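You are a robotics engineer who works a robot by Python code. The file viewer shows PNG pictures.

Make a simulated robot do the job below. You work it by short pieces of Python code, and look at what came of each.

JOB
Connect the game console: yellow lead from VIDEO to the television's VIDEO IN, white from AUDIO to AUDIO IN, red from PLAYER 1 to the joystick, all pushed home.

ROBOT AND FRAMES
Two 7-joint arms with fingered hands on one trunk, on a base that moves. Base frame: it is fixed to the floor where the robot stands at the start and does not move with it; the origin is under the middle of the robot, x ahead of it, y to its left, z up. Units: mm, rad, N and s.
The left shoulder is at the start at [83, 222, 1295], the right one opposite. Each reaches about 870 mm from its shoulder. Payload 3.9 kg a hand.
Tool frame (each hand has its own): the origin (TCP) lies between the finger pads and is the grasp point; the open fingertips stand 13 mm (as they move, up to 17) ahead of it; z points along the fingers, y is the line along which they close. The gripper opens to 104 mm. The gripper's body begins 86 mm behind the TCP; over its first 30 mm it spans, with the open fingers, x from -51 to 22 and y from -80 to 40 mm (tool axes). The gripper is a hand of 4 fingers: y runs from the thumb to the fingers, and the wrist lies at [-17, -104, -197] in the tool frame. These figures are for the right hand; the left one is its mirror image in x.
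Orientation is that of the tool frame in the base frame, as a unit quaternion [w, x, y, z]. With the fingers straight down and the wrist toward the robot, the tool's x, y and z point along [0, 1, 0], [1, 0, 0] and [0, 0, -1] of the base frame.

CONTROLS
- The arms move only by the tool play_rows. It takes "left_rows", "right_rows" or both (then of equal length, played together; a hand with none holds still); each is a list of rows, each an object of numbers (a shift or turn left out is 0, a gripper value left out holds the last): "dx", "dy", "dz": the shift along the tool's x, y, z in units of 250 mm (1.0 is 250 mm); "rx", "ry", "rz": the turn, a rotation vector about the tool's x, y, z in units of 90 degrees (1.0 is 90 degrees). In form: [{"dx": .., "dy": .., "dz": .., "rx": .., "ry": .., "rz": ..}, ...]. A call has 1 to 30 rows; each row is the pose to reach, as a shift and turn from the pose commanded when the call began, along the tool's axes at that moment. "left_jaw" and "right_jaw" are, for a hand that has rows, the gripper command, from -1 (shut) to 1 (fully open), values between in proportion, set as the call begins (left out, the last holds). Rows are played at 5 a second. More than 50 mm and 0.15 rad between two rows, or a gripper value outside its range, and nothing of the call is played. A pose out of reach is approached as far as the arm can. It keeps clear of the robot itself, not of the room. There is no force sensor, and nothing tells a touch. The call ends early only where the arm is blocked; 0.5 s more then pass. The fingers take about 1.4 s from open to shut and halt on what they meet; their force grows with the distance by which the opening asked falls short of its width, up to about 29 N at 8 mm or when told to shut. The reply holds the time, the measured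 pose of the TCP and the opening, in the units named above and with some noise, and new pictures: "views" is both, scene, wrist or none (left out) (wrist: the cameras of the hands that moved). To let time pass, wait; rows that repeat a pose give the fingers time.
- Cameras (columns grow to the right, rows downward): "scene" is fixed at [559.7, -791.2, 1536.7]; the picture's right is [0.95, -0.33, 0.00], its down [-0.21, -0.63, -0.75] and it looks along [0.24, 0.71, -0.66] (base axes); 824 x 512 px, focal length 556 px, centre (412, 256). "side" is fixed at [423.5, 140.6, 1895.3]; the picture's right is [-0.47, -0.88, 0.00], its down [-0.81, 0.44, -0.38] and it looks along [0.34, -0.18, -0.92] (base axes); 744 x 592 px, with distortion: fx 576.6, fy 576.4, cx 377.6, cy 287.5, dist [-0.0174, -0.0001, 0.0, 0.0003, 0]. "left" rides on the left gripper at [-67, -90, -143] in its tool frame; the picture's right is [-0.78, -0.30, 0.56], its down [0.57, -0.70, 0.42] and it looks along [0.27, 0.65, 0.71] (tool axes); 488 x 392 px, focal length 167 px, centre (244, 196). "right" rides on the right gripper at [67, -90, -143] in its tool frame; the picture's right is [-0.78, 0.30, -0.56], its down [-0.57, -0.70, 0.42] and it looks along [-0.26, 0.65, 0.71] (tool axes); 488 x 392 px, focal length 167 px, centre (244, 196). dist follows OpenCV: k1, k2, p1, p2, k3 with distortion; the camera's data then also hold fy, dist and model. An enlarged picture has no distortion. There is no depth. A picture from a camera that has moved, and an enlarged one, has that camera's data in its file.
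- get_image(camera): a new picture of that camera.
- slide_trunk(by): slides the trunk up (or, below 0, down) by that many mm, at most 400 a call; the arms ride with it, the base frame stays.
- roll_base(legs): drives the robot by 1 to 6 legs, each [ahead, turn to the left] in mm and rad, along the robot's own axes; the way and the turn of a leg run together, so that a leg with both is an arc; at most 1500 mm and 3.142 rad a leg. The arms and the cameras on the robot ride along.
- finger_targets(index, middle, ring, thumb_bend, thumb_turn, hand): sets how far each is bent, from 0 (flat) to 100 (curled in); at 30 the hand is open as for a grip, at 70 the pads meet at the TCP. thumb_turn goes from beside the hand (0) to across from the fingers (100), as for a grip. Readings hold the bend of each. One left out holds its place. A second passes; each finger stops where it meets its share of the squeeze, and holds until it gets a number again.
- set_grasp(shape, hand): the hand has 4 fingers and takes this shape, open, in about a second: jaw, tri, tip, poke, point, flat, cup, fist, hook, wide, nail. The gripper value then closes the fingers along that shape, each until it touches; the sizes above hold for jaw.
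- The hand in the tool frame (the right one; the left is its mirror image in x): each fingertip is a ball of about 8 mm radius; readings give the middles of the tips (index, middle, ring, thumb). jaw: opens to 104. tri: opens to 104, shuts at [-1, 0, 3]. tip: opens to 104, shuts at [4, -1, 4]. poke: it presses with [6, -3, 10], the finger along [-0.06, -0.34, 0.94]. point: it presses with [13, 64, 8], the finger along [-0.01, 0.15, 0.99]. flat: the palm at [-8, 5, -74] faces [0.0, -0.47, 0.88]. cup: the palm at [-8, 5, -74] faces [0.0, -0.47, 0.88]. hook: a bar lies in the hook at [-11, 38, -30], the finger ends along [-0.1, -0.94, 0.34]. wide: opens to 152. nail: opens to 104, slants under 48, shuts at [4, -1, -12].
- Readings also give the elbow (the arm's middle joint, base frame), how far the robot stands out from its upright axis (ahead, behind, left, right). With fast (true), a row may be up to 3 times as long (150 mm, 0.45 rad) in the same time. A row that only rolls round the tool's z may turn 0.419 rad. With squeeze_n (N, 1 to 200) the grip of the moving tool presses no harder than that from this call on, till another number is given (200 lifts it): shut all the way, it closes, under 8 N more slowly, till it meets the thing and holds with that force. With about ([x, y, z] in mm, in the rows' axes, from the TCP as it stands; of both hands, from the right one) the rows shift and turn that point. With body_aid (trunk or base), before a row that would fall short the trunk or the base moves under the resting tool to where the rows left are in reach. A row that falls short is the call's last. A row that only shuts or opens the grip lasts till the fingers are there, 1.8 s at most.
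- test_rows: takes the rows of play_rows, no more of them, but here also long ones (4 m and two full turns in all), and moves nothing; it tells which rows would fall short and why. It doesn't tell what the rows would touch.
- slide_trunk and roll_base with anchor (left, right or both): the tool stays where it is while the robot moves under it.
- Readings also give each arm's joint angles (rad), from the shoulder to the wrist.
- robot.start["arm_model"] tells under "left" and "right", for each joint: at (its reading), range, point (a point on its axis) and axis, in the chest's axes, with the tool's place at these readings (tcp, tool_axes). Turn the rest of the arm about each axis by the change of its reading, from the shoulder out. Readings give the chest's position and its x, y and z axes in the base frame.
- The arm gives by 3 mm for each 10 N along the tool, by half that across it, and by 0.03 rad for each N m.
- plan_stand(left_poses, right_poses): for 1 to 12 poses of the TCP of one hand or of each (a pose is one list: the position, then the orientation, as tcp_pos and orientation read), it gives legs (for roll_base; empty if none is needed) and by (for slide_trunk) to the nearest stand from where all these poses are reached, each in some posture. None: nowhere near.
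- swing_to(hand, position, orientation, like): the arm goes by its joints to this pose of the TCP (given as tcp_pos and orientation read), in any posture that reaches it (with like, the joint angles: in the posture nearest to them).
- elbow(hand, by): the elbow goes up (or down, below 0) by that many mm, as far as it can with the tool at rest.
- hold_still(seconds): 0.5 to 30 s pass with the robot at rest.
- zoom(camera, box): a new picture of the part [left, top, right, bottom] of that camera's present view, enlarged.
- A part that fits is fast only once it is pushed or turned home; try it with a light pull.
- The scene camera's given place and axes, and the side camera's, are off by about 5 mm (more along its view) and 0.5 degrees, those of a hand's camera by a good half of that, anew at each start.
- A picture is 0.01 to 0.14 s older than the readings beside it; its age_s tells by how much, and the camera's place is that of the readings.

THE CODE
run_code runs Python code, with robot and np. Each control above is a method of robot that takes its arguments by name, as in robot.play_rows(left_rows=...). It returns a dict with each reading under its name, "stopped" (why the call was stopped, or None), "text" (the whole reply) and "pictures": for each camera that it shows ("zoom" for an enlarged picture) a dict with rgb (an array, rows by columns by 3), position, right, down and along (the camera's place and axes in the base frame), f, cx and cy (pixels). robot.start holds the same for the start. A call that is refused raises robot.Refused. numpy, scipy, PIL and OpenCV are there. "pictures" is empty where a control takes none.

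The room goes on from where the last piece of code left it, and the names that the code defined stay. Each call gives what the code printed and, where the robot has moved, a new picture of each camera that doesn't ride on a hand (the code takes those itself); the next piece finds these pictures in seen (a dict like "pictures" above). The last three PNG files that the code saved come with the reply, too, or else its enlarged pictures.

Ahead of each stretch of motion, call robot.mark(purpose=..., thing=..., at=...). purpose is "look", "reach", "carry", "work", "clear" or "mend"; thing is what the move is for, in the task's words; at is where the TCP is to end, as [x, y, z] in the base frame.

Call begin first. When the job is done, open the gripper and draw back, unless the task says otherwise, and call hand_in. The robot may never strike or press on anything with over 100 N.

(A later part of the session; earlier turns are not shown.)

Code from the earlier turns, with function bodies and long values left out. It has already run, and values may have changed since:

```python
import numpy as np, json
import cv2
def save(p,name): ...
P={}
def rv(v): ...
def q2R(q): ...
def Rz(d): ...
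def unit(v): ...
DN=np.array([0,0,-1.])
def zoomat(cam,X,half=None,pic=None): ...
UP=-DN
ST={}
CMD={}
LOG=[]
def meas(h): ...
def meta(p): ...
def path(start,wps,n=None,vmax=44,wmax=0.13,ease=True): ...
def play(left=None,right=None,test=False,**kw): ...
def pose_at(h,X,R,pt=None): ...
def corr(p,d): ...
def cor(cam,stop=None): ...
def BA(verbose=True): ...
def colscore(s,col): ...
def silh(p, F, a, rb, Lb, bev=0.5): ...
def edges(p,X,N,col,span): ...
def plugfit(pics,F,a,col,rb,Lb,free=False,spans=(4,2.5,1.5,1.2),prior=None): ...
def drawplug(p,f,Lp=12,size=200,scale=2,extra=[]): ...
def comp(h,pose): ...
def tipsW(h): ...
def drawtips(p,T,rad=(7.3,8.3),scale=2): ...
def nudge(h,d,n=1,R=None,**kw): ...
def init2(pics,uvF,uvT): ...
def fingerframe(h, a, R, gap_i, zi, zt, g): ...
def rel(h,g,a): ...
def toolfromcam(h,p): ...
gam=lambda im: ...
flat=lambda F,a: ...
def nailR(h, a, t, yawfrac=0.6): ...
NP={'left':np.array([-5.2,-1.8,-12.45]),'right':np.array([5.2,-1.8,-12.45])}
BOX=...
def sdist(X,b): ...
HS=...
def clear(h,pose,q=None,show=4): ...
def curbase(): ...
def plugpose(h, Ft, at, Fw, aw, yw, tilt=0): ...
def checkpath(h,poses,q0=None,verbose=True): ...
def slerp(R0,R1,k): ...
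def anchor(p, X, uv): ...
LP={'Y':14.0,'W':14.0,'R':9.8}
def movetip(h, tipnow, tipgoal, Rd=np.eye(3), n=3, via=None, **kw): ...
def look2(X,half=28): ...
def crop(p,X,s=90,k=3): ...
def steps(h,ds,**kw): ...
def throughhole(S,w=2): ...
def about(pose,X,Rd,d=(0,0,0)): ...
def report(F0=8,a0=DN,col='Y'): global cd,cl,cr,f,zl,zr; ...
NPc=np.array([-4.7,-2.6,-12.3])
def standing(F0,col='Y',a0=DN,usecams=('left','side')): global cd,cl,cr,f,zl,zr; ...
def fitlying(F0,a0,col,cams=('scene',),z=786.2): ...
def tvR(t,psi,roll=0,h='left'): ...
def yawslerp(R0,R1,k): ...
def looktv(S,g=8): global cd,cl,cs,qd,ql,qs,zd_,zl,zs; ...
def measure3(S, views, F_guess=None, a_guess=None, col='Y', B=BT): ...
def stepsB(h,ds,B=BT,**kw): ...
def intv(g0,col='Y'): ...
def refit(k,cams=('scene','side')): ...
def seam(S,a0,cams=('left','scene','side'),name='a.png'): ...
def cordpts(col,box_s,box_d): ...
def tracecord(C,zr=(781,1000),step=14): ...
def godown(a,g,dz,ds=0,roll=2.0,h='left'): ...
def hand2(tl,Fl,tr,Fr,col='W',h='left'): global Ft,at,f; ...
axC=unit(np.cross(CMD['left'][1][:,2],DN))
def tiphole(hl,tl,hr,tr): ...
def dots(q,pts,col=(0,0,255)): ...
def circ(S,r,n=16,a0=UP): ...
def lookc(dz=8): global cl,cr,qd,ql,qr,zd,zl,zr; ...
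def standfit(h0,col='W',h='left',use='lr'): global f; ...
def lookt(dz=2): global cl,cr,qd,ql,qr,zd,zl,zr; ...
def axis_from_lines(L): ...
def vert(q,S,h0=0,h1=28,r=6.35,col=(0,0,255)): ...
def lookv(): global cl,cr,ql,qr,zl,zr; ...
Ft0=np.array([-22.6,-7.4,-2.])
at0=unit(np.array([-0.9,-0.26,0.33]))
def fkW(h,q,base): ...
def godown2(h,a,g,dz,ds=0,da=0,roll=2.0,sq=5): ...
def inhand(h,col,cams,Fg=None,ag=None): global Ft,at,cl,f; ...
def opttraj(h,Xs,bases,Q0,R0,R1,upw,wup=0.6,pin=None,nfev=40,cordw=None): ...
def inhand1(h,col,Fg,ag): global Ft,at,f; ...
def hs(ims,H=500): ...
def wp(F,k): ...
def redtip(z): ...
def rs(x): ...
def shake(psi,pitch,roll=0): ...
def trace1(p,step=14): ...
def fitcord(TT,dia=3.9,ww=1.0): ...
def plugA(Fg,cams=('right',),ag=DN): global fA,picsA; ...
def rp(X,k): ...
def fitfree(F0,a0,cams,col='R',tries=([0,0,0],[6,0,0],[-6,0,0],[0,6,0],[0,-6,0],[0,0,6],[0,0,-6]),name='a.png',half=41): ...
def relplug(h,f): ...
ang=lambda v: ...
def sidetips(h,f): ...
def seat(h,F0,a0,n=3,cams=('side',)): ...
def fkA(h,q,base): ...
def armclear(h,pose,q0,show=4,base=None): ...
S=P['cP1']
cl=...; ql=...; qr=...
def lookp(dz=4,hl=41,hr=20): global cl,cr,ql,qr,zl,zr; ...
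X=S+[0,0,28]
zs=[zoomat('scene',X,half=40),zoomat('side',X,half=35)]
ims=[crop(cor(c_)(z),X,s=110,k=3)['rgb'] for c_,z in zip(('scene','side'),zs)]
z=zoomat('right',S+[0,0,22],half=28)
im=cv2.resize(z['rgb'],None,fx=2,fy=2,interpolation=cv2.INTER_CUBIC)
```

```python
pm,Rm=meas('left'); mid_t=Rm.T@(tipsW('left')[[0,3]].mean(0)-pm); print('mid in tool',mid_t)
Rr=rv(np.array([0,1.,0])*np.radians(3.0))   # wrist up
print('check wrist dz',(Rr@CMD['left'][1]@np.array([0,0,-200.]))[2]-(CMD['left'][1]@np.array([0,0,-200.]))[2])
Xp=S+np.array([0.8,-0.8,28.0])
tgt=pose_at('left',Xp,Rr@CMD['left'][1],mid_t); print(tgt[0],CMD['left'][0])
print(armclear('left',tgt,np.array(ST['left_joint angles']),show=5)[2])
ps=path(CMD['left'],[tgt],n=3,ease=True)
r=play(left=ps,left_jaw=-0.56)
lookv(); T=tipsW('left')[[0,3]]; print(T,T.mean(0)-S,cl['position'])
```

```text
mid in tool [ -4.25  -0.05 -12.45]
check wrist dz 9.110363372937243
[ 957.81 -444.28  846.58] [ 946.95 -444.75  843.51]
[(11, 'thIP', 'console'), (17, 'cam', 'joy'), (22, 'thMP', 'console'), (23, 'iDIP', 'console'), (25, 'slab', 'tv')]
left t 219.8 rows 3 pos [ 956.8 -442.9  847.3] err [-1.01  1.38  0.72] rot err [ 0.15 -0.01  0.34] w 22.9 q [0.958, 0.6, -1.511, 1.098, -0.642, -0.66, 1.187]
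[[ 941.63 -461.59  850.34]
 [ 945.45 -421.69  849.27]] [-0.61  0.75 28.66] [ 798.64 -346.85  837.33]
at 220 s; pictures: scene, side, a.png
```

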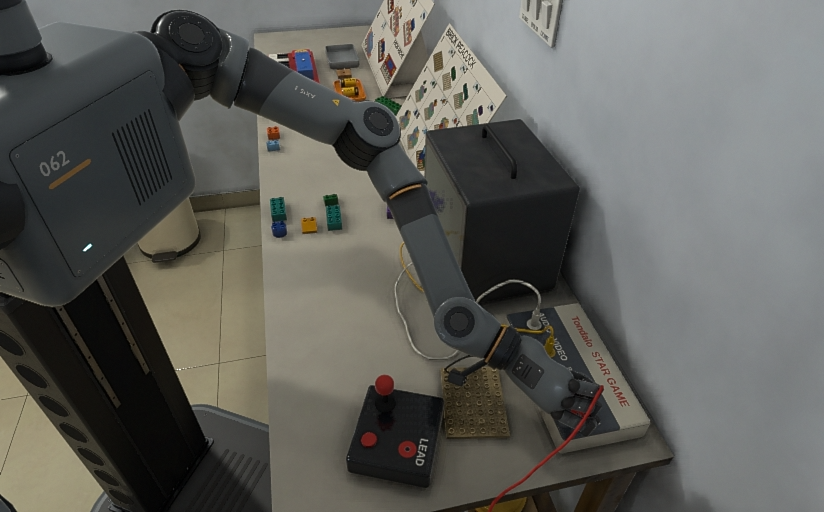

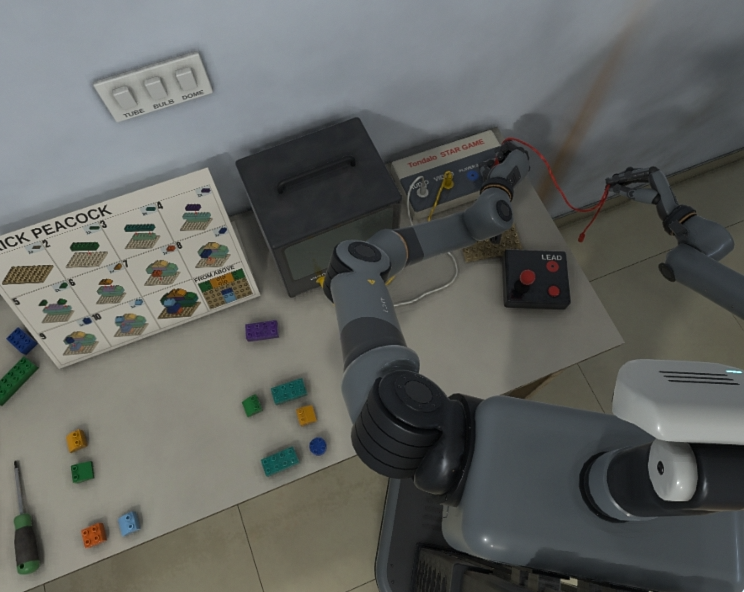

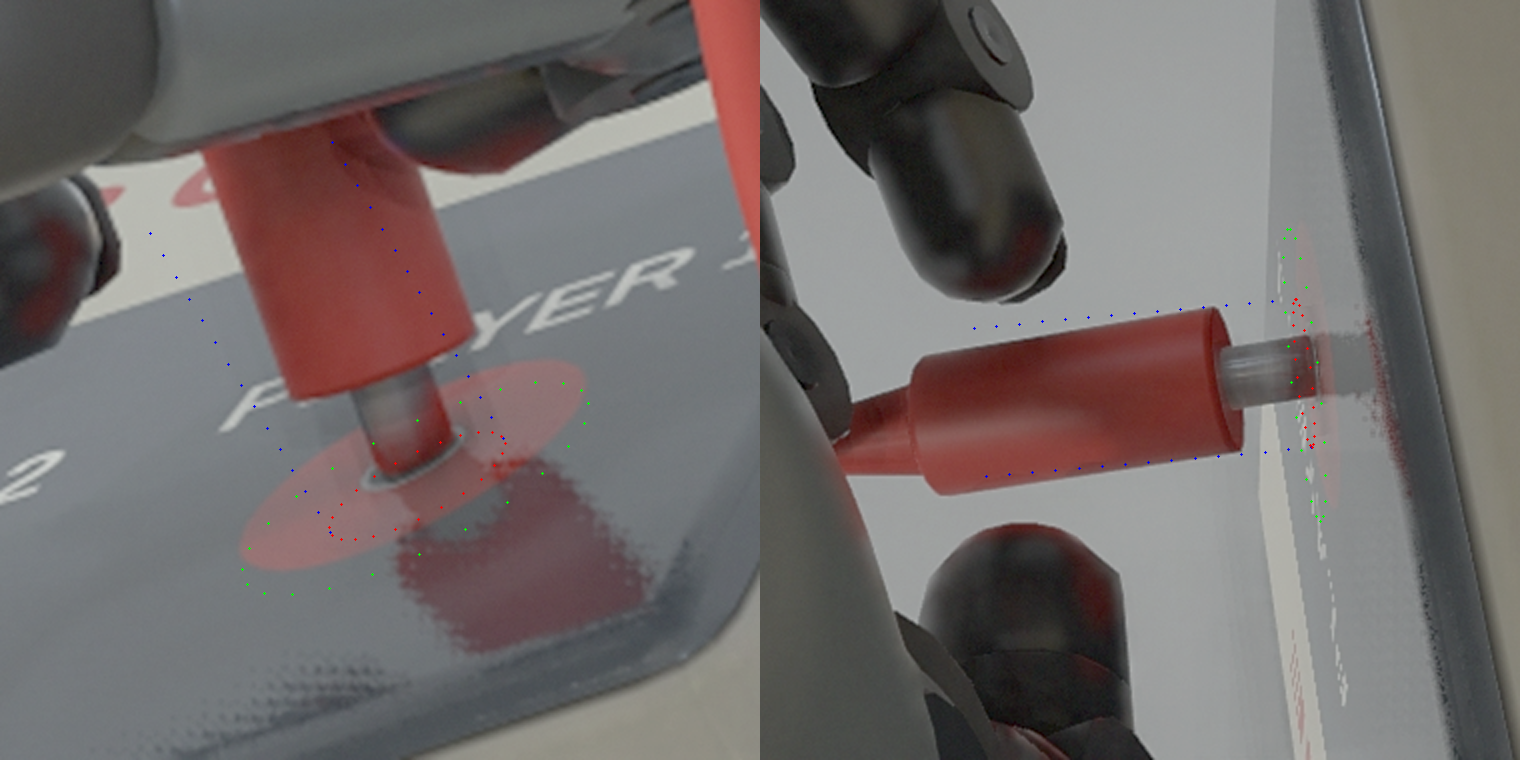

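```python
ax=axis_from_lines([(ql,(930-760,424),(1312-760,367)),(qr,(292,135),(414,462))]); print('axis',ax,np.degrees(np.arcsin(-ax[:2])))
print(HS)
pm,Rm=meas('left')
tipP=S+ax*2.5
for s_ in (9.5,20,30,37.4,45,52,70,90):
    X=tipP-ax*s_; print(s_,X,'tool',Rm.T@(X-pm))
X=S+[8,0,45]
zs=[zoomat('scene',X,half=50),zoomat('side',X,half=45)]
ims=[crop(cor(c_)(z),X,s=180,k=2)['rgb'] for c_,z in zip(('scene','side'),zs)]
save(np.hstack(ims),'a.png')
z=zoomat('left',S+[5,0,50],half=36); im=cv2.resize(z['rgb'],None,fx=2,fy=2,interpolation=cv2.INTER_CUBIC); save(np.clip(255*(im/255.)**0.55,0,255).astype(np.uint8),'b.png')
z=zoomat('right',S+[0,0,50],half=45); im=cv2.resize(z['rgb'],None,fx=2,fy=2,interpolation=cv2.INTER_CUBIC); save(np.clip(255*(im/255.)**0.65,0,255).astype(np.uint8),'c.png')
```

```text
axis [-0.2   0.06 -0.98] [11.59 -3.61]
{'cam': ([-69, -97, -150], 17), 'stalk': ([-40, -85, -150], 10), 'collar': ([15, -68, -145], 40), 'wrist': ([17, -104, -197], 50), 'palmI': ([-8, 15, -85], 17), 'palmR': ([36, 15, -88], 16), 'thbase': ([-3, -45, -85], 20), 'thMP': ([-2, -45, -45], 12), 'thIP': ([-1, -44, -15], 10), 'iDIP': ([-10, 34, -14], 9), 'iPIP': ([-11, 42, -36], 10), 'mPIP': ([12, 35, -31], 10), 'rPIP': ([36, 33, -37], 10), 'rDIP': ([32, 4, -39], 10)}
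9.5 [ 945.56 -442.83  827.99] tool [-21.87  -4.6   -0.16]
20 [ 947.67 -443.49  838.25] tool [-12.35  -1.46  -3.3 ]
30 [ 949.68 -444.12  848.03] tool [-3.29  1.52 -6.29]
37.4 [ 951.17 -444.59  855.26] tool [ 3.42  3.73 -8.51]
45 [ 952.69 -445.07  862.69] tool [ 10.31   6.   -10.78]
52 [ 954.1  -445.51  869.53] tool [ 16.65   8.09 -12.87]
70 [ 957.72 -446.64  887.13] tool [ 32.96  13.47 -18.26]
90 [ 961.74 -447.9   906.68] tool [ 51.09  19.44 -24.24]
at 220 s; pictures: a.png, b.png, c.png
```

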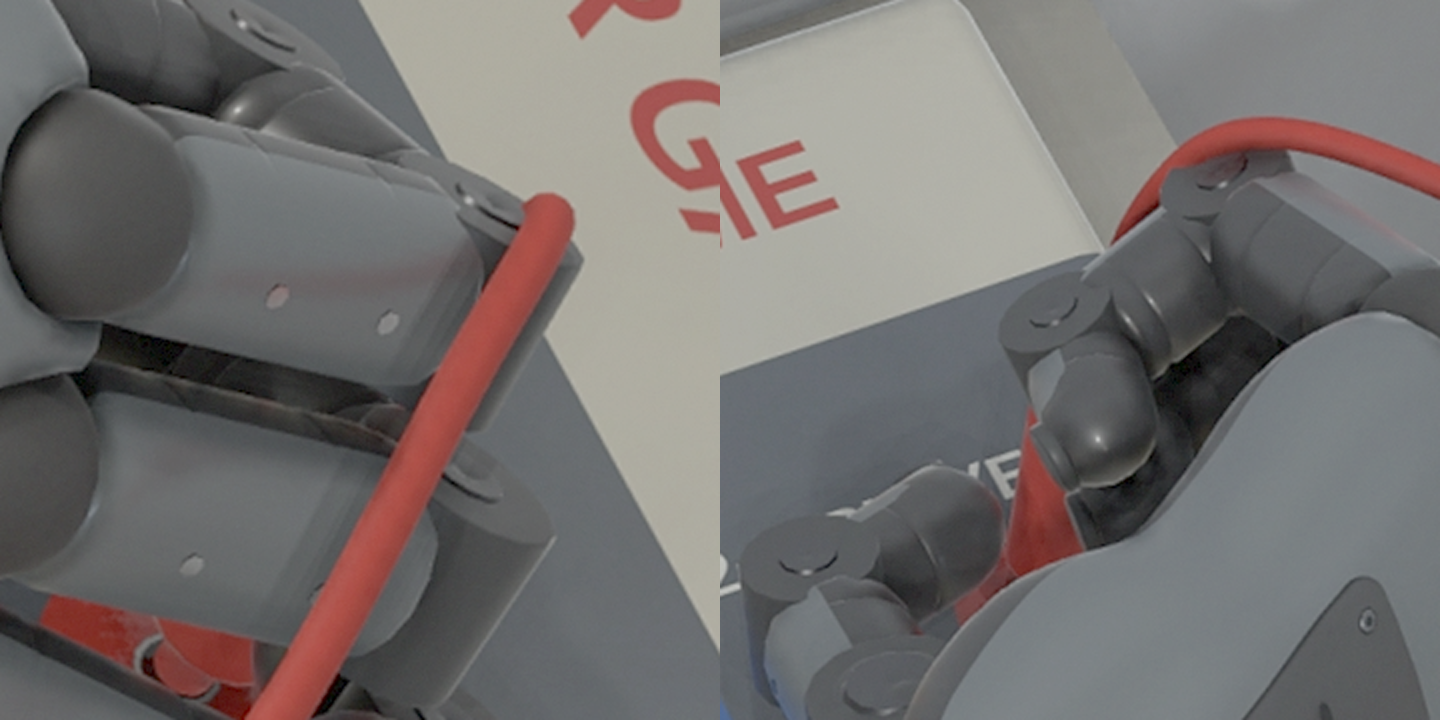

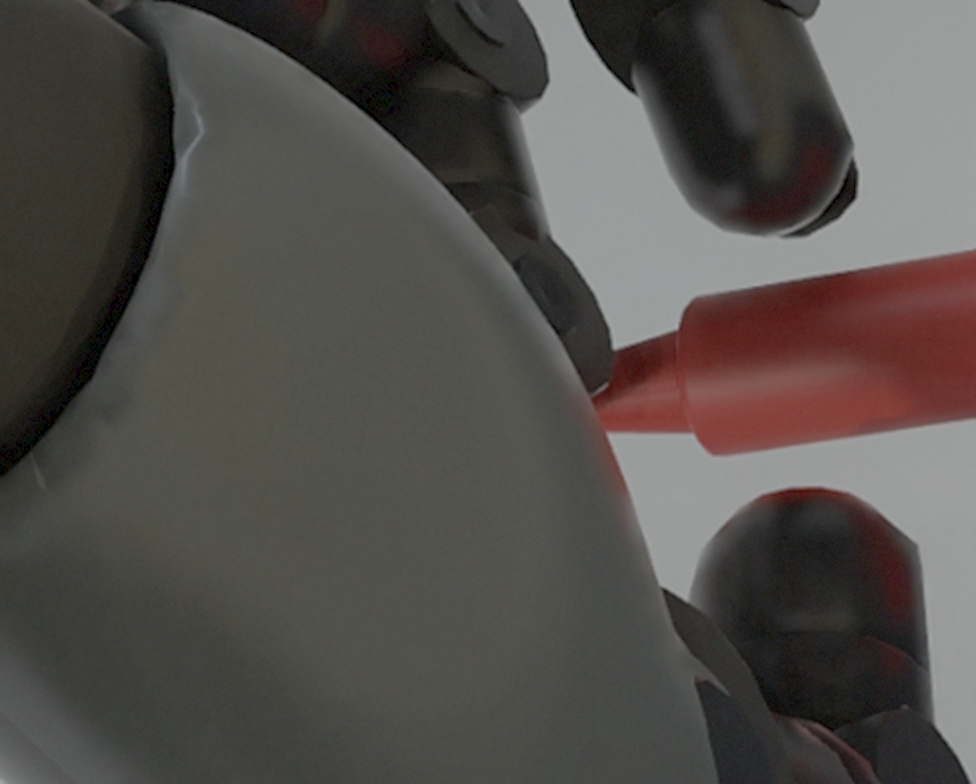

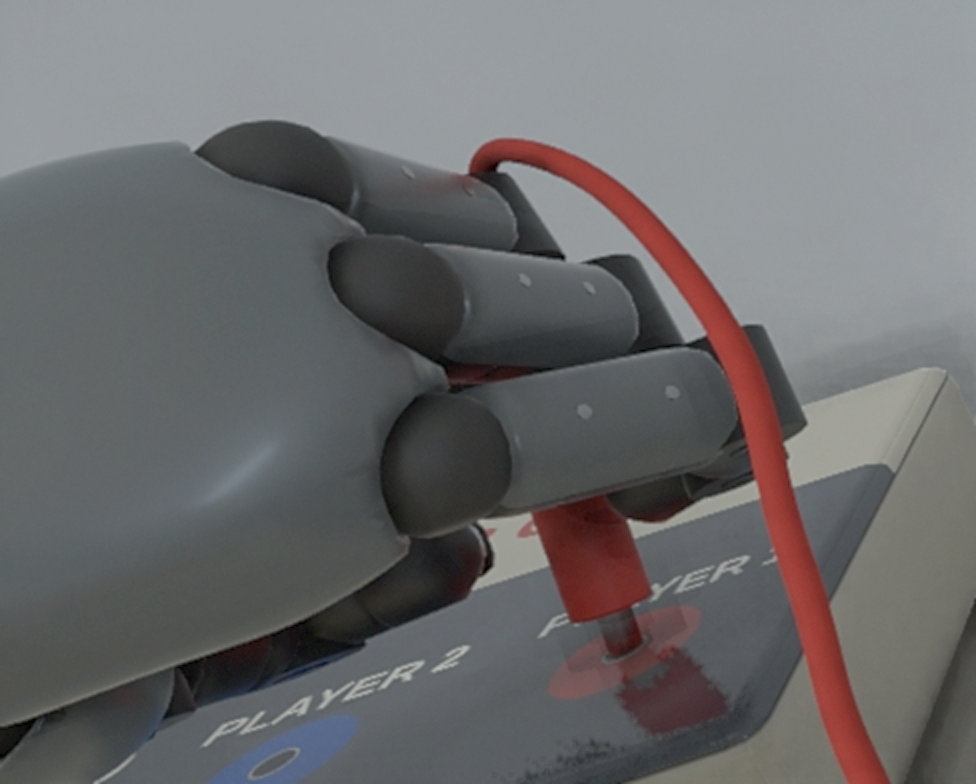

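```python
for l in LOG:
    t=l.get('time',0)
    if 'left_tcp_pos' in l and (39<t<56 or 71<t<82 or 94<t<103 or 114<t<127 or t>209):
        R=q2R(l['left_orientation']); print(t,l['left_tcp_pos'],l['left_width'],'DN in tool',np.round(R.T@DN,2),'tips',l['left_fingertips'][0],l['left_fingertips'][3])
print(P['cA'],P['cV'],P['cP1'],LP)
```

```text
39.5 [970.9, -326.3, 859.7] 6.1 DN in tool [-0.92 -0.23  0.33] tips [-7.9, 8.2, -10.3] [-1.1, -13.8, -13.4]
40.5 [974.4, -326.1, 857.1] 7.0 DN in tool [-0.92 -0.23  0.33] tips [-8.6, 7.2, -11.7] [-0.7, -15.6, -13.3]
41.8 [966.9, -326.8, 849.7] 5.8 DN in tool [-0.92 -0.23  0.33] tips [-8.1, 8.5, -11.5] [-0.7, -15.6, -13.3]
43.3 [960.5, -328.0, 843.1] 5.4 DN in tool [-0.93 -0.24  0.29] tips [-8.1, 8.5, -11.5] [-0.7, -15.6, -13.3]
44.6 [961.5, -328.3, 836.1] 4.4 DN in tool [-0.92 -0.22  0.33] tips [-8.1, 8.5, -11.5] [1.8, -15.3, -12.6]
46.7 [971.7, -328.2, 847.8] 21.9 DN in tool [-0.89 -0.19  0.43] tips [-8.8, 18.2, -11.9] [-0.2, -19.9, -13.0]
48.5 [970.3, -329.3, 839.9] 5.6 DN in tool [-0.89 -0.19  0.42] tips [-8.1, 7.2, -12.6] [2.4, -14.7, -13.2]
49.9 [971.5, -324.4, 862.6] 19.6 DN in tool [-0.89 -0.19  0.43] tips [-9.7, 15.8, -12.0] [0.4, -18.0, -14.1]
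51.6 [966.7, -328.4, 856.0] 3.6 DN in tool [-0.89 -0.2   0.42] tips [-7.9, 6.9, -11.1] [2.9, -10.2, -14.6]
52.7 [968.3, -326.9, 853.7] 3.1 DN in tool [-0.88 -0.2   0.42] tips [-8.1, 7.8, -12.2] [0.8, -9.9, -14.6]
53.4 [968.0, -325.2, 853.1] 2.8 DN in tool [-0.88 -0.2   0.42] tips [-8.5, 8.4, -10.7] [-0.5, -8.6, -15.7]
54.8 [968.2, -324.4, 858.1] 0.5 DN in tool [-0.89 -0.19  0.42] tips [-8.2, 6.7, -11.4] [-1.3, -11.2, -12.6]
71.7 [778.8, -54.5, 952.8] 6.5 DN in tool [0.4  0.34 0.85] tips [-8.2, 9.6, -10.3] [-1.1, -13.7, -12.5]
73.4 [836.0, 27.5, 799.5] 7.4 DN in tool [0.43 0.14 0.89] tips [-8.5, 8.6, -12.2] [-2.0, -15.1, -13.1]
74.5 [846.0, 25.6, 804.4] 6.3 DN in tool [0.42 0.14 0.9 ] tips [-7.9, 7.4, -11.4] [-2.0, -15.1, -13.1]
75.4 [852.4, 24.4, 804.7] 6.2 DN in tool [0.43 0.14 0.89] tips [-8.4, 7.9, -12.4] [0.1, -15.8, -13.2]
76.6 [858.1, 25.1, 806.0] 5.4 DN in tool [0.48 0.14 0.86] tips [-8.4, 7.9, -12.4] [2.7, -11.2, -14.5]
78.2 [860.7, 21.0, 805.7] 4.9 DN in tool [0.51 0.16 0.84] tips [-8.4, 7.9, -12.4] [1.2, -13.3, -14.3]
79.4 [868.4, 20.9, 808.9] 4.4 DN in tool [0.55 0.16 0.82] tips [-8.4, 7.9, -12.4] [3.3, -11.8, -14.3]
80.6 [865.3, 20.9, 811.2] 3.1 DN in tool [0.55 0.16 0.82] tips [-7.8, 8.0, -9.5] [0.8, -14.4, -12.7]
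94.6 [828.7, -41.1, 803.3] 6.6 DN in tool [0.41 0.2  0.89] tips [-8.2, 7.9, -12.6] [-0.9, -14.5, -13.1]
95.6 [843.4, -41.4, 803.4] 6.2 DN in tool [0.41 0.2  0.89] tips [-7.6, 8.7, -11.4] [-0.9, -14.5, -13.1]
96.0 [843.4, -42.8, 806.9] 6.2 DN in tool [0.42 0.2  0.89] tips [-7.6, 8.7, -11.4] [-0.9, -14.5, -13.1]
96.9 [848.9, -41.6, 805.3] 6.3 DN in tool [0.41 0.2  0.89] tips [-8.4, 7.5, -11.7] [-0.9, -14.5, -13.1]
97.6 [850.3, -42.1, 807.1] 6.4 DN in tool [0.46 0.21 0.86] tips [-8.4, 7.5, -11.7] [-0.9, -14.5, -13.1]
98.8 [856.9, -44.8, 807.7] 4.2 DN in tool [0.49 0.22 0.84] tips [-8.4, 8.5, -11.3] [1.0, -12.9, -14.2]
99.8 [866.4, -44.9, 809.6] 3.6 DN in tool [0.52 0.22 0.83] tips [-8.4, 8.5, -11.3] [3.3, -10.7, -14.1]
100.4 [867.3, -46.1, 809.7] 4.0 DN in tool [0.53 0.23 0.82] tips [-8.4, 8.5, -11.3] [4.2, -11.4, -15.5]
101.6 [863.0, -45.6, 810.8] 3.2 DN in tool [0.53 0.23 0.81] tips [-8.5, 9.1, -10.6] [-0.1, -13.6, -13.1]
115.3 [973.7, -267.1, 914.4] 6.4 DN in tool [-0.9  -0.28  0.33] tips [-8.5, 8.8, -11.0] [-1.3, -14.4, -13.4]
116.3 [973.4, -264.0, 874.6] 6.4 DN in tool [-0.9  -0.28  0.33] tips [-8.5, 8.8, -11.0] [-1.3, -14.4, -13.4]
117.1 [971.6, -266.2, 862.8] 6.2 DN in tool [-0.89 -0.28  0.35] tips [-8.5, 8.8, -11.0] [-1.3, -14.4, -13.4]
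118.0 [972.4, -266.1, 856.7] 4.5 DN in tool [-0.9  -0.28  0.35] tips [-8.6, 7.6, -11.1] [1.2, -13.8, -12.7]
118.9 [971.0, -267.3, 859.5] 4.4 DN in tool [-0.89 -0.28  0.35] tips [-8.6, 7.6, -11.1] [1.2, -13.8, -12.7]
119.4 [972.2, -267.0, 857.1] 4.3 DN in tool [-0.89 -0.28  0.35] tips [-8.2, 6.8, -10.6] [0.2, -14.6, -12.9]
120.3 [970.2, -270.3, 856.1] 4.4 DN in tool [-0.89 -0.28  0.35] tips [-8.2, 6.8, -10.6] [1.8, -13.9, -13.4]
121.4 [972.6, -267.0, 849.1] 2.5 DN in tool [-0.89 -0.28  0.35] tips [-8.1, 8.2, -11.5] [2.1, -12.6, -12.9]
122.3 [972.0, -266.3, 845.5] 2.2 DN in tool [-0.89 -0.29  0.36] tips [-8.1, 8.2, -11.5] [2.6, -12.1, -12.7]
123.0 [971.9, -264.5, 840.8] 2.3 DN in tool [-0.89 -0.29  0.36] tips [-7.7, 8.8, -11.1] [1.2, -10.9, -14.0]
123.6 [972.2, -264.6, 841.1] 2.3 DN in tool [-0.89 -0.29  0.36] tips [-7.7, 8.8, -11.1] [2.3, -11.1, -14.1]
124.5 [971.6, -264.6, 841.9] 2.4 DN in tool [-0.89 -0.28  0.37] tips [-7.7, 8.8, -11.1] [1.5, -11.1, -12.1]
125.5 [971.1, -264.6, 845.4] 1.5 DN in tool [-0.89 -0.27  0.37] tips [-8.3, 8.0, -10.2] [0.0, -14.2, -12.0]
126.8 [971.1, -262.5, 847.5] 23.3 DN in tool [-0.89 -0.27  0.37] tips [-8.4, 18.5, -11.0] [0.6, -19.5, -13.2]
209.6 [956.0, -443.2, 865.9] 5.7 DN in tool [-0.86 -0.25  0.45] tips [-8.4, 8.3, -11.2] [-0.2, -14.8, -13.2]
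211.1 [955.0, -449.3, 856.8] 5.7 DN in tool [-0.86 -0.25  0.45] tips [-8.4, 8.3, -11.2] [-0.2, -14.8, -13.2]
211.5 [955.5, -447.7, 852.6] 5.7 DN in tool [-0.86 -0.25  0.45] tips [-8.4, 8.3, -11.2] [-0.2, -14.8, -13.2]
212.5 [954.3, -446.6, 850.0] 5.7 DN in tool [-0.86 -0.25  0.45] tips [-8.4, 8.3, -11.2] [-0.2, -14.8, -13.2]
213.5 [951.6, -445.6, 846.5] 5.6 DN in tool [-0.86 -0.25  0.45] tips [-8.4, 8.3, -11.2] [-0.2, -14.8, -13.2]
214.6 [948.8, -445.3, 846.6] 3.3 DN in tool [-0.86 -0.25  0.45] tips [-8.4, 8.3, -11.2] [0.4, -13.7, -14.1]
215.7 [950.0, -445.4, 842.8] 1.8 DN in tool [-0.86 -0.25  0.45] tips [-8.4, 8.3, -11.2] [2.6, -11.9, -13.1]
216.7 [949.5, -443.7, 843.7] 2.4 DN in tool [-0.86 -0.25  0.45] tips [-8.5, 7.5, -9.9] [0.8, -12.8, -13.2]
217.8 [951.4, -443.7, 841.7] 9.2 DN in tool [-0.86 -0.25  0.45] tips [-8.6, 11.5, -11.8] [-0.5, -13.0, -13.1]
218.7 [947.2, -442.5, 844.2] 9.2 DN in tool [-0.86 -0.25  0.45] tips [-8.0, 12.9, -11.8] [-0.5, -13.0, -13.1]
219.8 [956.8, -442.9, 847.3] 22.9 DN in tool [-0.83 -0.25  0.49] tips [-9.0, 19.2, -11.8] [0.1, -19.8, -13.8]
[ 964.78 -263.99  821.24] [ 957.85 -323.51  821.23] [ 944.15 -442.39  821.14] {'Y': 14.0, 'W': 14.0, 'R': 9.8}
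at 220 s; pictures: none, as the robot has not moved
```

```python
print({k:(np.round(v[0]),v[1:] ) for k,v in BOX.items() if k in('joy','plate','ball','console')})
q0=np.array(ST['left_joint angles']); Rc=CMD['left'][1]; mt=np.array([-4.4,-1.5,-12.4])
yax=lambda R:unit(np.cross(UP,R[:,2]))
for yaw in(6,0,-6,-12):
  for roll in(0,5,10):
    for dn in(3,6,9):
        R=Rz(np.radians(yaw))@Rc; hz=unit(np.array([R[0,2],R[1,2],0])); 
        R=rv(-np.array([-hz[1],hz[0],0])*0)@R
        ypl=Rz(np.radians(yaw))@np.array([0,1.,0]); xpl=Rz(np.radians(yaw))@np.array([1.,0,0])
        R=rv(xpl*np.radians(roll))@rv(-ypl*np.radians(dn))@R
        pose=pose_at('left',S+xpl*-3.5+[0,0,20.0],R,mt)
        q,e,cl_,pts=armclear('left',pose,q0,show=4)
        kn=[(R@(np.array(HS[k][0])-mt)) for k in('rPIP','rDIP')]
        print(yaw,roll,dn,'DN',np.round(R.T@DN,2),'e',e,'q7 %.2f'%q[6],'knuckle x',[round(k@xpl+10,1) for k in kn],cl_)
```

```text
{'console': (array([ 982, -357]), (-6, [70, 124], [779.8, 821.3])), 'joy': (array([ 685., -373.]), (np.float64(-31.078386316742268), [59, 64], [779.8, 820])), 'ball': (array([ 678., -332.]), (0, [16, 16], [779.8, 886])), 'plate': (array([ 816, -347]), (-17, [48, 64], [779.8, 794]))}
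6 0 3 DN [-0.86 -0.25  0.45] e 0 q7 1.23 knuckle x [np.float64(5.8), np.float64(3.4)] [(3, 'thIP', 'console'), (8, 'cam', 'joy'), (12, 'cam', 'plate'), (14, 'thMP', 'console')]
6 0 6 DN [-0.88 -0.25  0.4 ] e 0 q7 1.24 knuckle x [np.float64(3.0), np.float64(1.1)] [(3, 'thIP', 'console'), (5, 'cam', 'plate'), (9, 'cam', 'joy'), (12, 'thMP', 'console')]
6 0 9 DN [-0.9  -0.24  0.35] e 0 q7 1.24 knuckle x [np.float64(0.2), np.float64(-1.2)] [(-3, 'cam', 'plate'), (4, 'thIP', 'console'), (10, 'cam', 'joy'), (11, 'cam', 'table')]
6 5 3 DN [-0.87 -0.16  0.46] e 0 q7 1.07 knuckle x [np.float64(5.8), np.float64(3.4)] [(7, 'thIP', 'console'), (11, 'cam', 'joy'), (13, 'iDIP', 'console'), (18, 'thMP', 'console')]
6 5 6 DN [-0.9  -0.16  0.41] e 0 q7 1.09 knuckle x [np.float64(3.0), np.float64(1.1)] [(7, 'thIP', 'console'), (10, 'cam', 'joy'), (12, 'iDIP', 'console'), (13, 'cam', 'plate')]
6 5 9 DN [-0.92 -0.16  0.36] e 0 q7 1.10 knuckle x [np.float64(0.2), np.float64(-1.2)] [(6, 'cam', 'plate'), (7, 'thIP', 'console'), (11, 'cam', 'joy'), (12, 'iDIP', 'console')]
6 10 3 DN [-0.88 -0.08  0.47] e 0 q7 0.92 knuckle x [np.float64(5.8), np.float64(3.4)] [(9, 'iDIP', 'console'), (11, 'thIP', 'console'), (16, 'cam', 'joy'), (20, 'iPIP', 'console')]
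6 10 6 DN [-0.9  -0.07  0.42] e 0 q7 0.94 knuckle x [np.float64(3.0), np.float64(1.1)] [(9, 'iDIP', 'console'), (11, 'thIP', 'console'), (13, 'cam', 'joy'), (19, 'iPIP', 'console')]
6 10 9 DN [-0.93 -0.07  0.37] e 0 q7 0.96 knuckle x [np.float64(0.2), np.float64(-1.2)] [(9, 'iDIP', 'console'), (11, 'thIP', 'console'), (12, 'cam', 'joy'), (15, 'cam', 'plate')]
0 0 3 DN [-0.86 -0.25  0.45] e 0 q7 1.23 knuckle x [np.float64(5.8), np.float64(3.4)] [(3, 'thIP', 'console'), (8, 'cam', 'joy'), (12, 'cam', 'plate'), (14, 'thMP', 'console')]
0 0 6 DN [-0.88 -0.25  0.4 ] e 0 q7 1.24 knuckle x [np.float64(3.0), np.float64(1.1)] [(3, 'thIP', 'console'), (5, 'cam', 'plate'), (9, 'cam', 'joy'), (12, 'thMP', 'console')]
0 0 9 DN [-0.9  -0.24  0.35] e 0 q7 1.25 knuckle x [np.float64(0.2), np.float64(-1.2)] [(-3, 'cam', 'plate'), (4, 'thIP', 'console'), (11, 'cam', 'joy'), (11, 'cam', 'table')]
0 5 3 DN [-0.87 -0.16  0.46] e 0 q7 1.07 knuckle x [np.float64(5.8), np.float64(3.4)] [(7, 'thIP', 'console'), (11, 'cam', 'joy'), (13, 'iDIP', 'console'), (18, 'thMP', 'console')]
0 5 6 DN [-0.9  -0.16  0.41] e 0 q7 1.09 knuckle x [np.float64(3.0), np.float64(1.1)] [(7, 'thIP', 'console'), (10, 'cam', 'joy'), (12, 'iDIP', 'console'), (13, 'cam', 'plate')]
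0 5 9 DN [-0.92 -0.16  0.36] e 0 q7 1.11 knuckle x [np.float64(0.2), np.float64(-1.2)] [(6, 'cam', 'plate'), (7, 'thIP', 'console'), (11, 'cam', 'joy'), (12, 'iDIP', 'console')]
0 10 3 DN [-0.88 -0.08  0.47] e 0 q7 0.92 knuckle x [np.float64(5.8), np.float64(3.4)] [(9, 'iDIP', 'console'), (11, 'thIP', 'console'), (16, 'cam', 'joy'), (20, 'iPIP', 'console')]
0 10 6 DN [-0.9  -0.07  0.42] e 0 q7 0.94 knuckle x [np.float64(3.0), np.float64(1.1)] [(9, 'iDIP', 'console'), (11, 'thIP', 'console'), (13, 'cam', 'joy'), (19, 'iPIP', 'console')]
0 10 9 DN [-0.93 -0.07  0.37] e 0 q7 0.96 knuckle x [np.float64(0.2), np.float64(-1.2)] [(9, 'iDIP', 'console'), (11, 'thIP', 'console'), (12, 'cam', 'joy'), (15, 'cam', 'plate')]
-6 0 3 DN [-0.86 -0.25  0.45] e 0 q7 1.23 knuckle x [np.float64(5.8), np.float64(3.4)] [(3, 'thIP', 'console'), (8, 'cam', 'joy'), (12, 'cam', 'plate'), (14, 'thMP', 'console')]
-6 0 6 DN [-0.88 -0.25  0.4 ] e 0 q7 1.24 knuckle x [np.float64(3.0), np.float64(1.1)] [(3, 'thIP', 'console'), (5, 'cam', 'plate'), (9, 'cam', 'joy'), (12, 'thMP', 'console')]
-6 0 9 DN [-0.9  -0.24  0.35] e 0 q7 1.25 knuckle x [np.float64(0.2), np.float64(-1.2)] [(-3, 'cam', 'plate'), (4, 'thIP', 'console'), (11, 'cam', 'joy'), (11, 'cam', 'table')]
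-6 5 3 DN [-0.87 -0.16  0.46] e 0 q7 1.08 knuckle x [np.float64(5.8), np.float64(3.4)] [(7, 'thIP', 'console'), (11, 'cam', 'joy'), (13, 'iDIP', 'console'), (18, 'thMP', 'console')]
-6 5 6 DN [-0.9  -0.16  0.41] e 0 q7 1.09 knuckle x [np.float64(3.0), np.float64(1.1)] [(7, 'thIP', 'console'), (10, 'cam', 'joy'), (12, 'iDIP', 'console'), (13, 'cam', 'plate')]
-6 5 9 DN [-0.92 -0.16  0.36] e 0 q7 1.11 knuckle x [np.float64(0.2), np.float64(-1.2)] [(6, 'cam', 'plate'), (7, 'thIP', 'console'), (12, 'cam', 'joy'), (12, 'iDIP', 'console')]
-6 10 3 DN [-0.88 -0.08  0.47] e 0 q7 0.92 knuckle x [np.float64(5.8), np.float64(3.4)] [(9, 'iDIP', 'console'), (11, 'thIP', 'console'), (16, 'cam', 'joy'), (20, 'iPIP', 'console')]
-6 10 6 DN [-0.9  -0.07  0.42] e 0 q7 0.94 knuckle x [np.float64(3.0), np.float64(1.1)] [(9, 'iDIP', 'console'), (11, 'thIP', 'console'), (13, 'cam', 'joy'), (19, 'iPIP', 'console')]
-6 10 9 DN [-0.93 -0.07  0.37] e 0 q7 0.96 knuckle x [np.float64(0.2), np.float64(-1.2)] [(9, 'iDIP', 'console'), (11, 'thIP', 'console'), (13, 'cam', 'joy'), (15, 'cam', 'plate')]
-12 0 3 DN [-0.86 -0.25  0.45] e 0 q7 1.23 knuckle x [np.float64(5.8), np.float64(3.4)] [(3, 'thIP', 'console'), (9, 'cam', 'joy'), (12, 'cam', 'plate'), (14, 'thMP', 'console')]
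-12 0 6 DN [-0.88 -0.25  0.4 ] e 0 q7 1.24 knuckle x [np.float64(3.0), np.float64(1.1)] [(3, 'thIP', 'console'), (5, 'cam', 'plate'), (10, 'cam', 'joy'), (12, 'thMP', 'console')]
-12 0 9 DN [-0.9  -0.24  0.35] e 0 q7 1.25 knuckle x [np.float64(0.2), np.float64(-1.2)] [(-3, 'cam', 'plate'), (4, 'thIP', 'console'), (11, 'cam', 'joy'), (11, 'cam', 'table')]
-12 5 3 DN [-0.87 -0.16  0.46] e 0 q7 1.08 knuckle x [np.float64(5.8), np.float64(3.4)] [(7, 'thIP', 'console'), (12, 'cam', 'joy'), (12, 'iDIP', 'console'), (18, 'thMP', 'console')]
-12 5 6 DN [-0.9  -0.16  0.41] e 0 q7 1.09 knuckle x [np.float64(3.0), np.float64(1.1)] [(7, 'thIP', 'console'), (11, 'cam', 'joy'), (12, 'iDIP', 'console'), (13, 'cam', 'plate')]
-12 5 9 DN [-0.92 -0.16  0.36] e 0 q7 1.11 knuckle x [np.float64(0.2), np.float64(-1.2)] [(6, 'cam', 'plate'), (7, 'thIP', 'console'), (12, 'cam', 'joy'), (12, 'iDIP', 'console')]
-12 10 3 DN [-0.88 -0.08  0.47] e 0 q7 0.92 knuckle x [np.float64(5.8), np.float64(3.4)] [(9, 'iDIP', 'console'), (11, 'thIP', 'console'), (16, 'cam', 'joy'), (20, 'iPIP', 'console')]
-12 10 6 DN [-0.9  -0.07  0.42] e 0 q7 0.94 knuckle x [np.float64(3.0), np.float64(1.1)] [(9, 'iDIP', 'console'), (11, 'thIP', 'console'), (14, 'cam', 'joy'), (19, 'iPIP', 'console')]
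-12 10 9 DN [-0.93 -0.07  0.37] e 0 q7 0.97 knuckle x [np.float64(0.2), np.float64(-1.2)] [(9, 'iDIP', 'console'), (11, 'thIP', 'console'), (13, 'cam', 'joy'), (15, 'cam', 'plate')]
at 220 s; pictures: none, as the robot has not moved
```

```python
Rc=CMD['left'][1]; X=CMD['left'][0]+Rc@mt
Rd=rv(np.array([1.,0,0])*np.radians(5))@rv(-np.array([0,1.,0])*np.radians(9))
tgt=about(CMD['left'],X,Rd,d=(0.3,-0.5,0.5)); print(tgt[0],armclear('left',tgt,q0,show=5)[2])
r=play(left=path(CMD['left'],[tgt],n=3,ease=True))
lookv(); T=tipsW('left')[[0,3]]; print(T,T.mean(0)-S,cl['position'])
```

```text
[ 958.27 -444.77  848.9 ] [(14, 'cam', 'plate'), (15, 'thIP', 'console'), (16, 'cam', 'joy'), (20, 'iDIP', 'console'), (23, 'thMP', 'console')]
left t 220.8 rows 3 pos [ 957.7 -443.3  849.4] err [-0.57  1.47  0.5 ] rot err [-0.07  0.14  0.15] w 22.9 q [0.983, 0.564, -1.581, 1.058, -0.665, -0.735, 1.1]
[[ 942.17 -461.93  848.51]
 [ 946.26 -422.14  851.39]] [ 0.06  0.36 28.8 ] [ 803.82 -344.52  824.93]
at 221 s; pictures: scene, side, a.png
```

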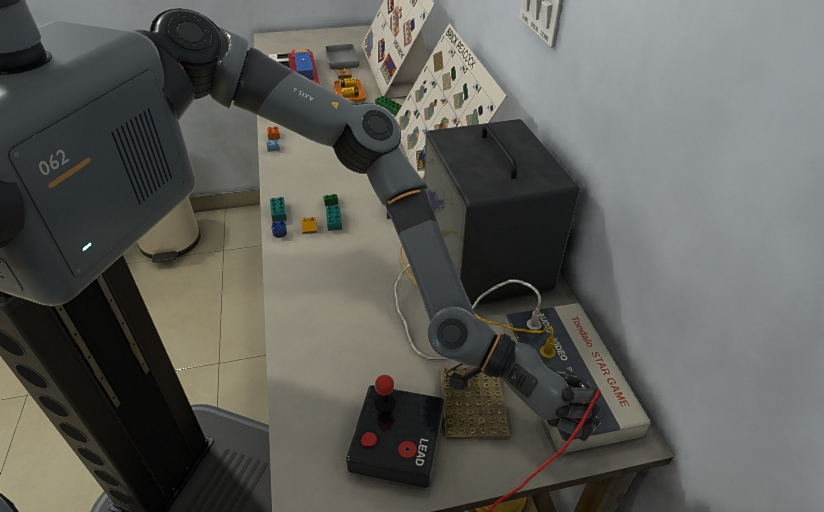

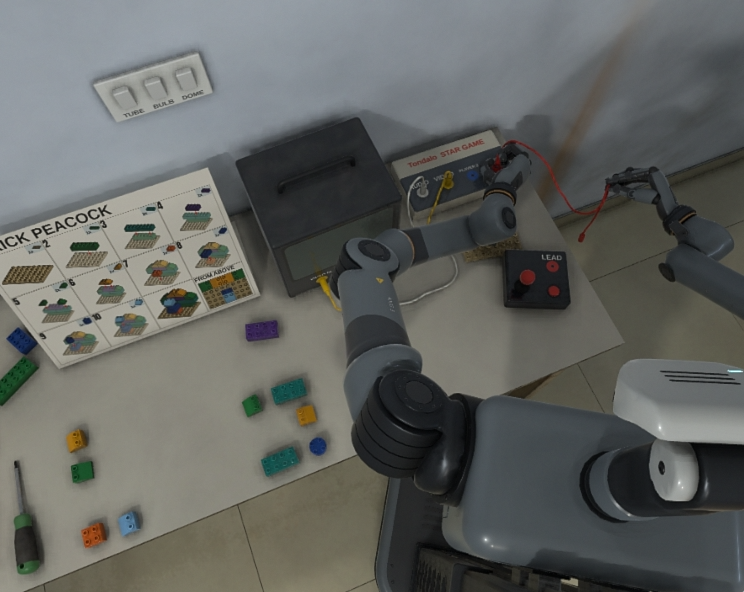

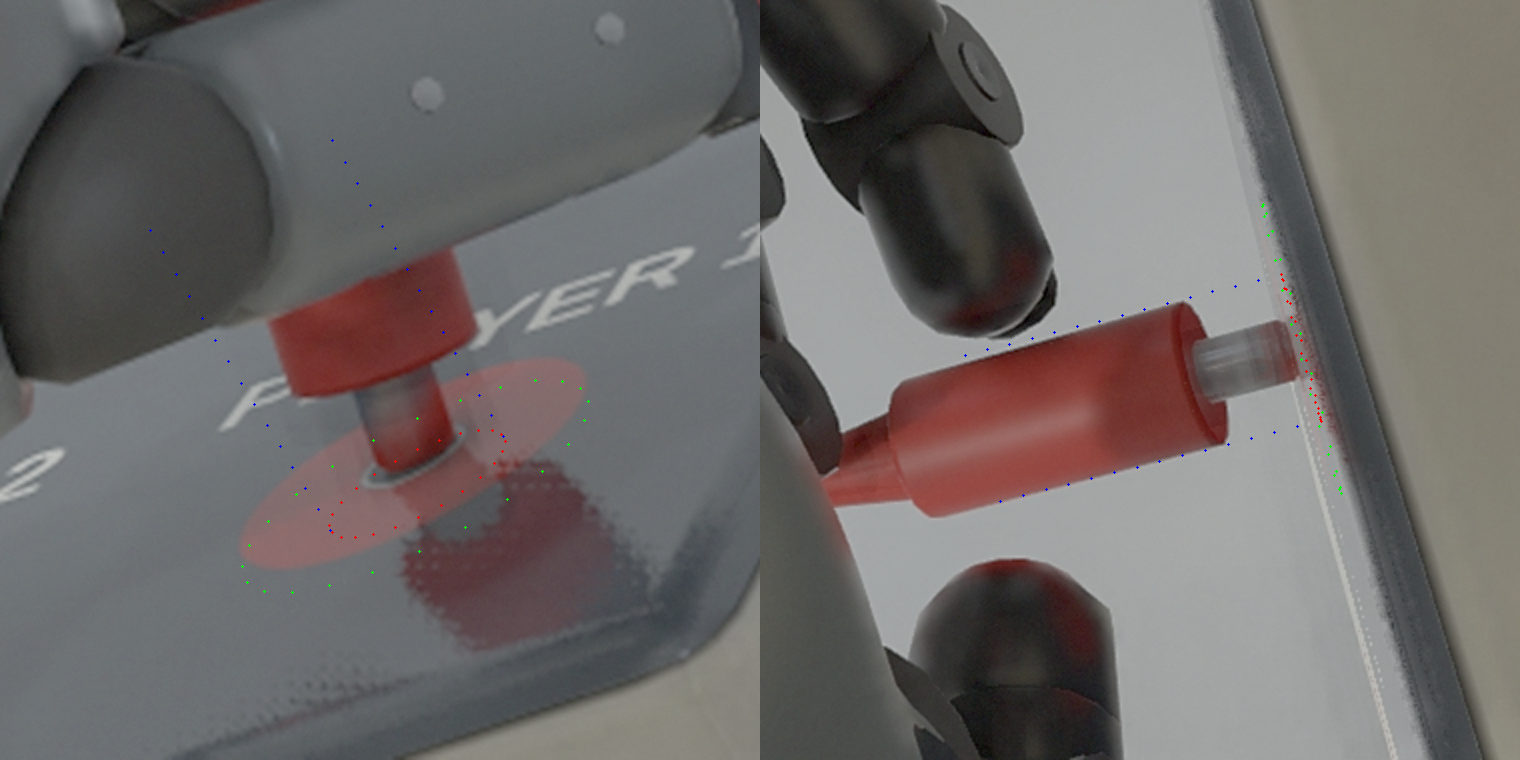

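```python
ax=axis_from_lines([(ql,(912-760,447),(1292-760,351)),(qr,(360,285),(417,460))]); print('axis',ax,np.degrees(np.arcsin(-ax[:2])))
f=fitfree(S+[1,0,7.5],ax,('left','right'),tries=([0,0,0],[0,0,1.5],[0,0,-1.5])); print(f['F']-S); relplug('left',f)
z=zoomat('right',S+[0,0,50],half=45); im=cv2.resize(z['rgb'],None,fx=2,fy=2,interpolation=cv2.INTER_CUBIC); save(np.clip(255*(im/255.)**0.65,0,255).astype(np.uint8),'c.png')
X=S+[8,0,45]
zs=[zoomat('scene',X,half=50),zoomat('side',X,half=45)]
ims=[crop(cor(c_)(z),X,s=180,k=2)['rgb'] for c_,z in zip(('scene','side'),zs)]
save(np.hstack(ims),'b.png')
```

```text
axis [-0.16  0.11 -0.98] [ 9.41 -6.59]
F [ 945.87 -443.5   830.31] a [-0.29  0.18 -0.94] 62 [48, 19]
[ 1.72 -1.11  9.17]
tips behind face [19.38 16.11] tips side [ 15.82 -24.14] axis beyond tips [7.63 7.63] | tool [-22.01  -2.08  -3.93] [-0.95 -0.31  0.06]
at 221 s; pictures: a.png, c.png, b.png
```

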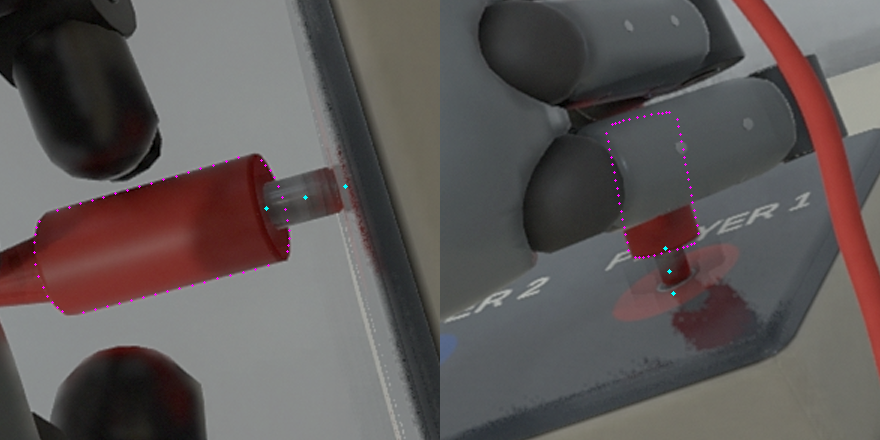

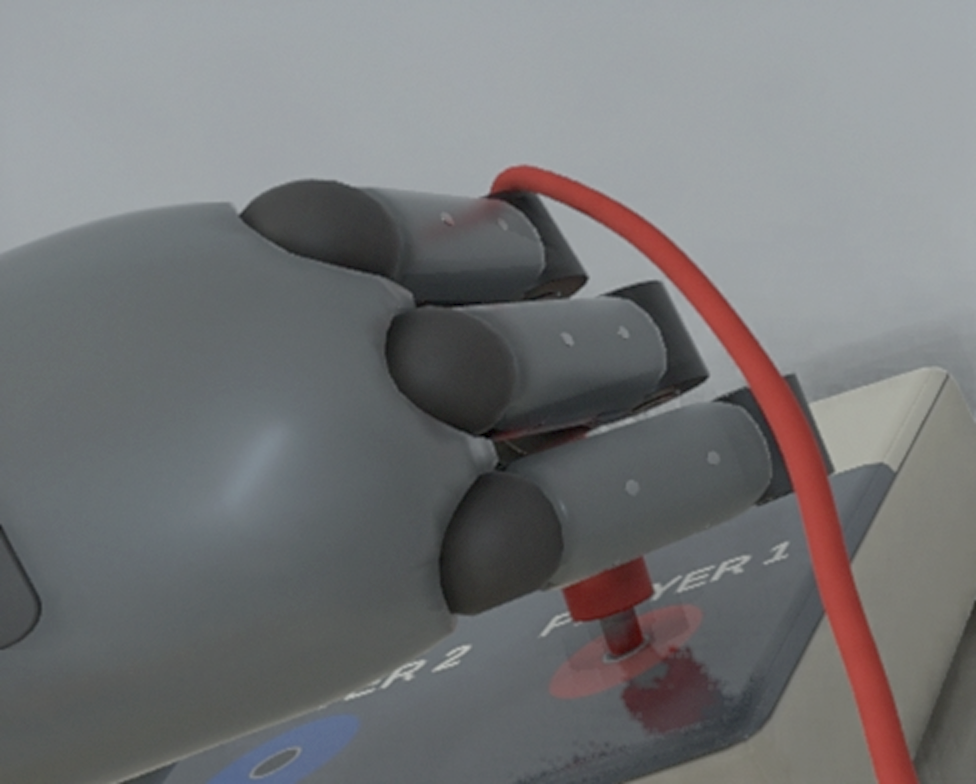

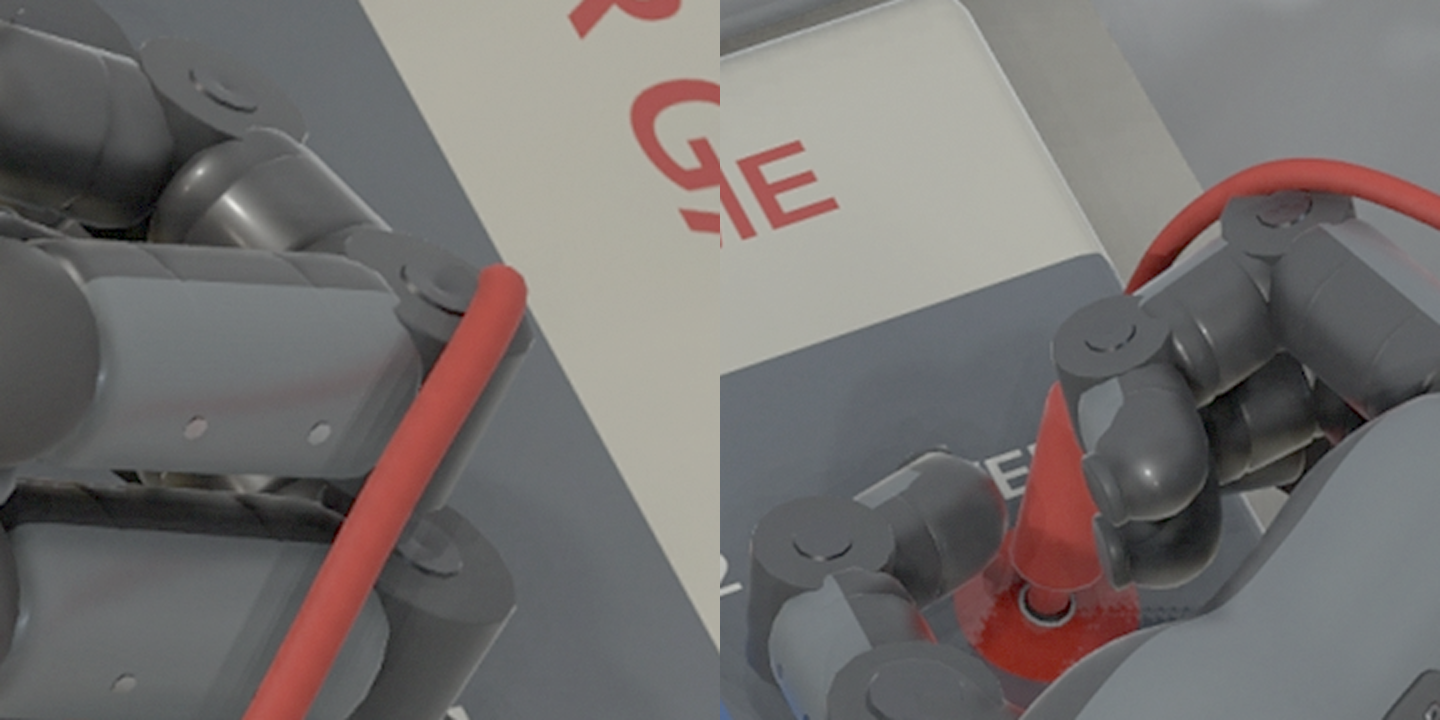

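```python
r=steps('left',[[2.4,-2.4,-0.5],[4.8,-4.8,-1.0]])
lookv(); T=tipsW('left')[[0,3]]; print(T,T.mean(0)-S,cl['position'])
```

```text
left t 221.6 rows 2 pos [ 963.6 -448.   848.6] err [0.53 1.57 0.7 ] rot err [-0.06  0.3   0.14] w 22.9 q [0.988, 0.545, -1.578, 1.018, -0.67, -0.716, 1.114]
[[ 948.06 -466.62  847.75]
 [ 952.17 -426.84  850.62]] [ 5.97 -4.34 28.04] [ 807.92 -348.32  824.94]
at 222 s; pictures: scene, side, a.png
```

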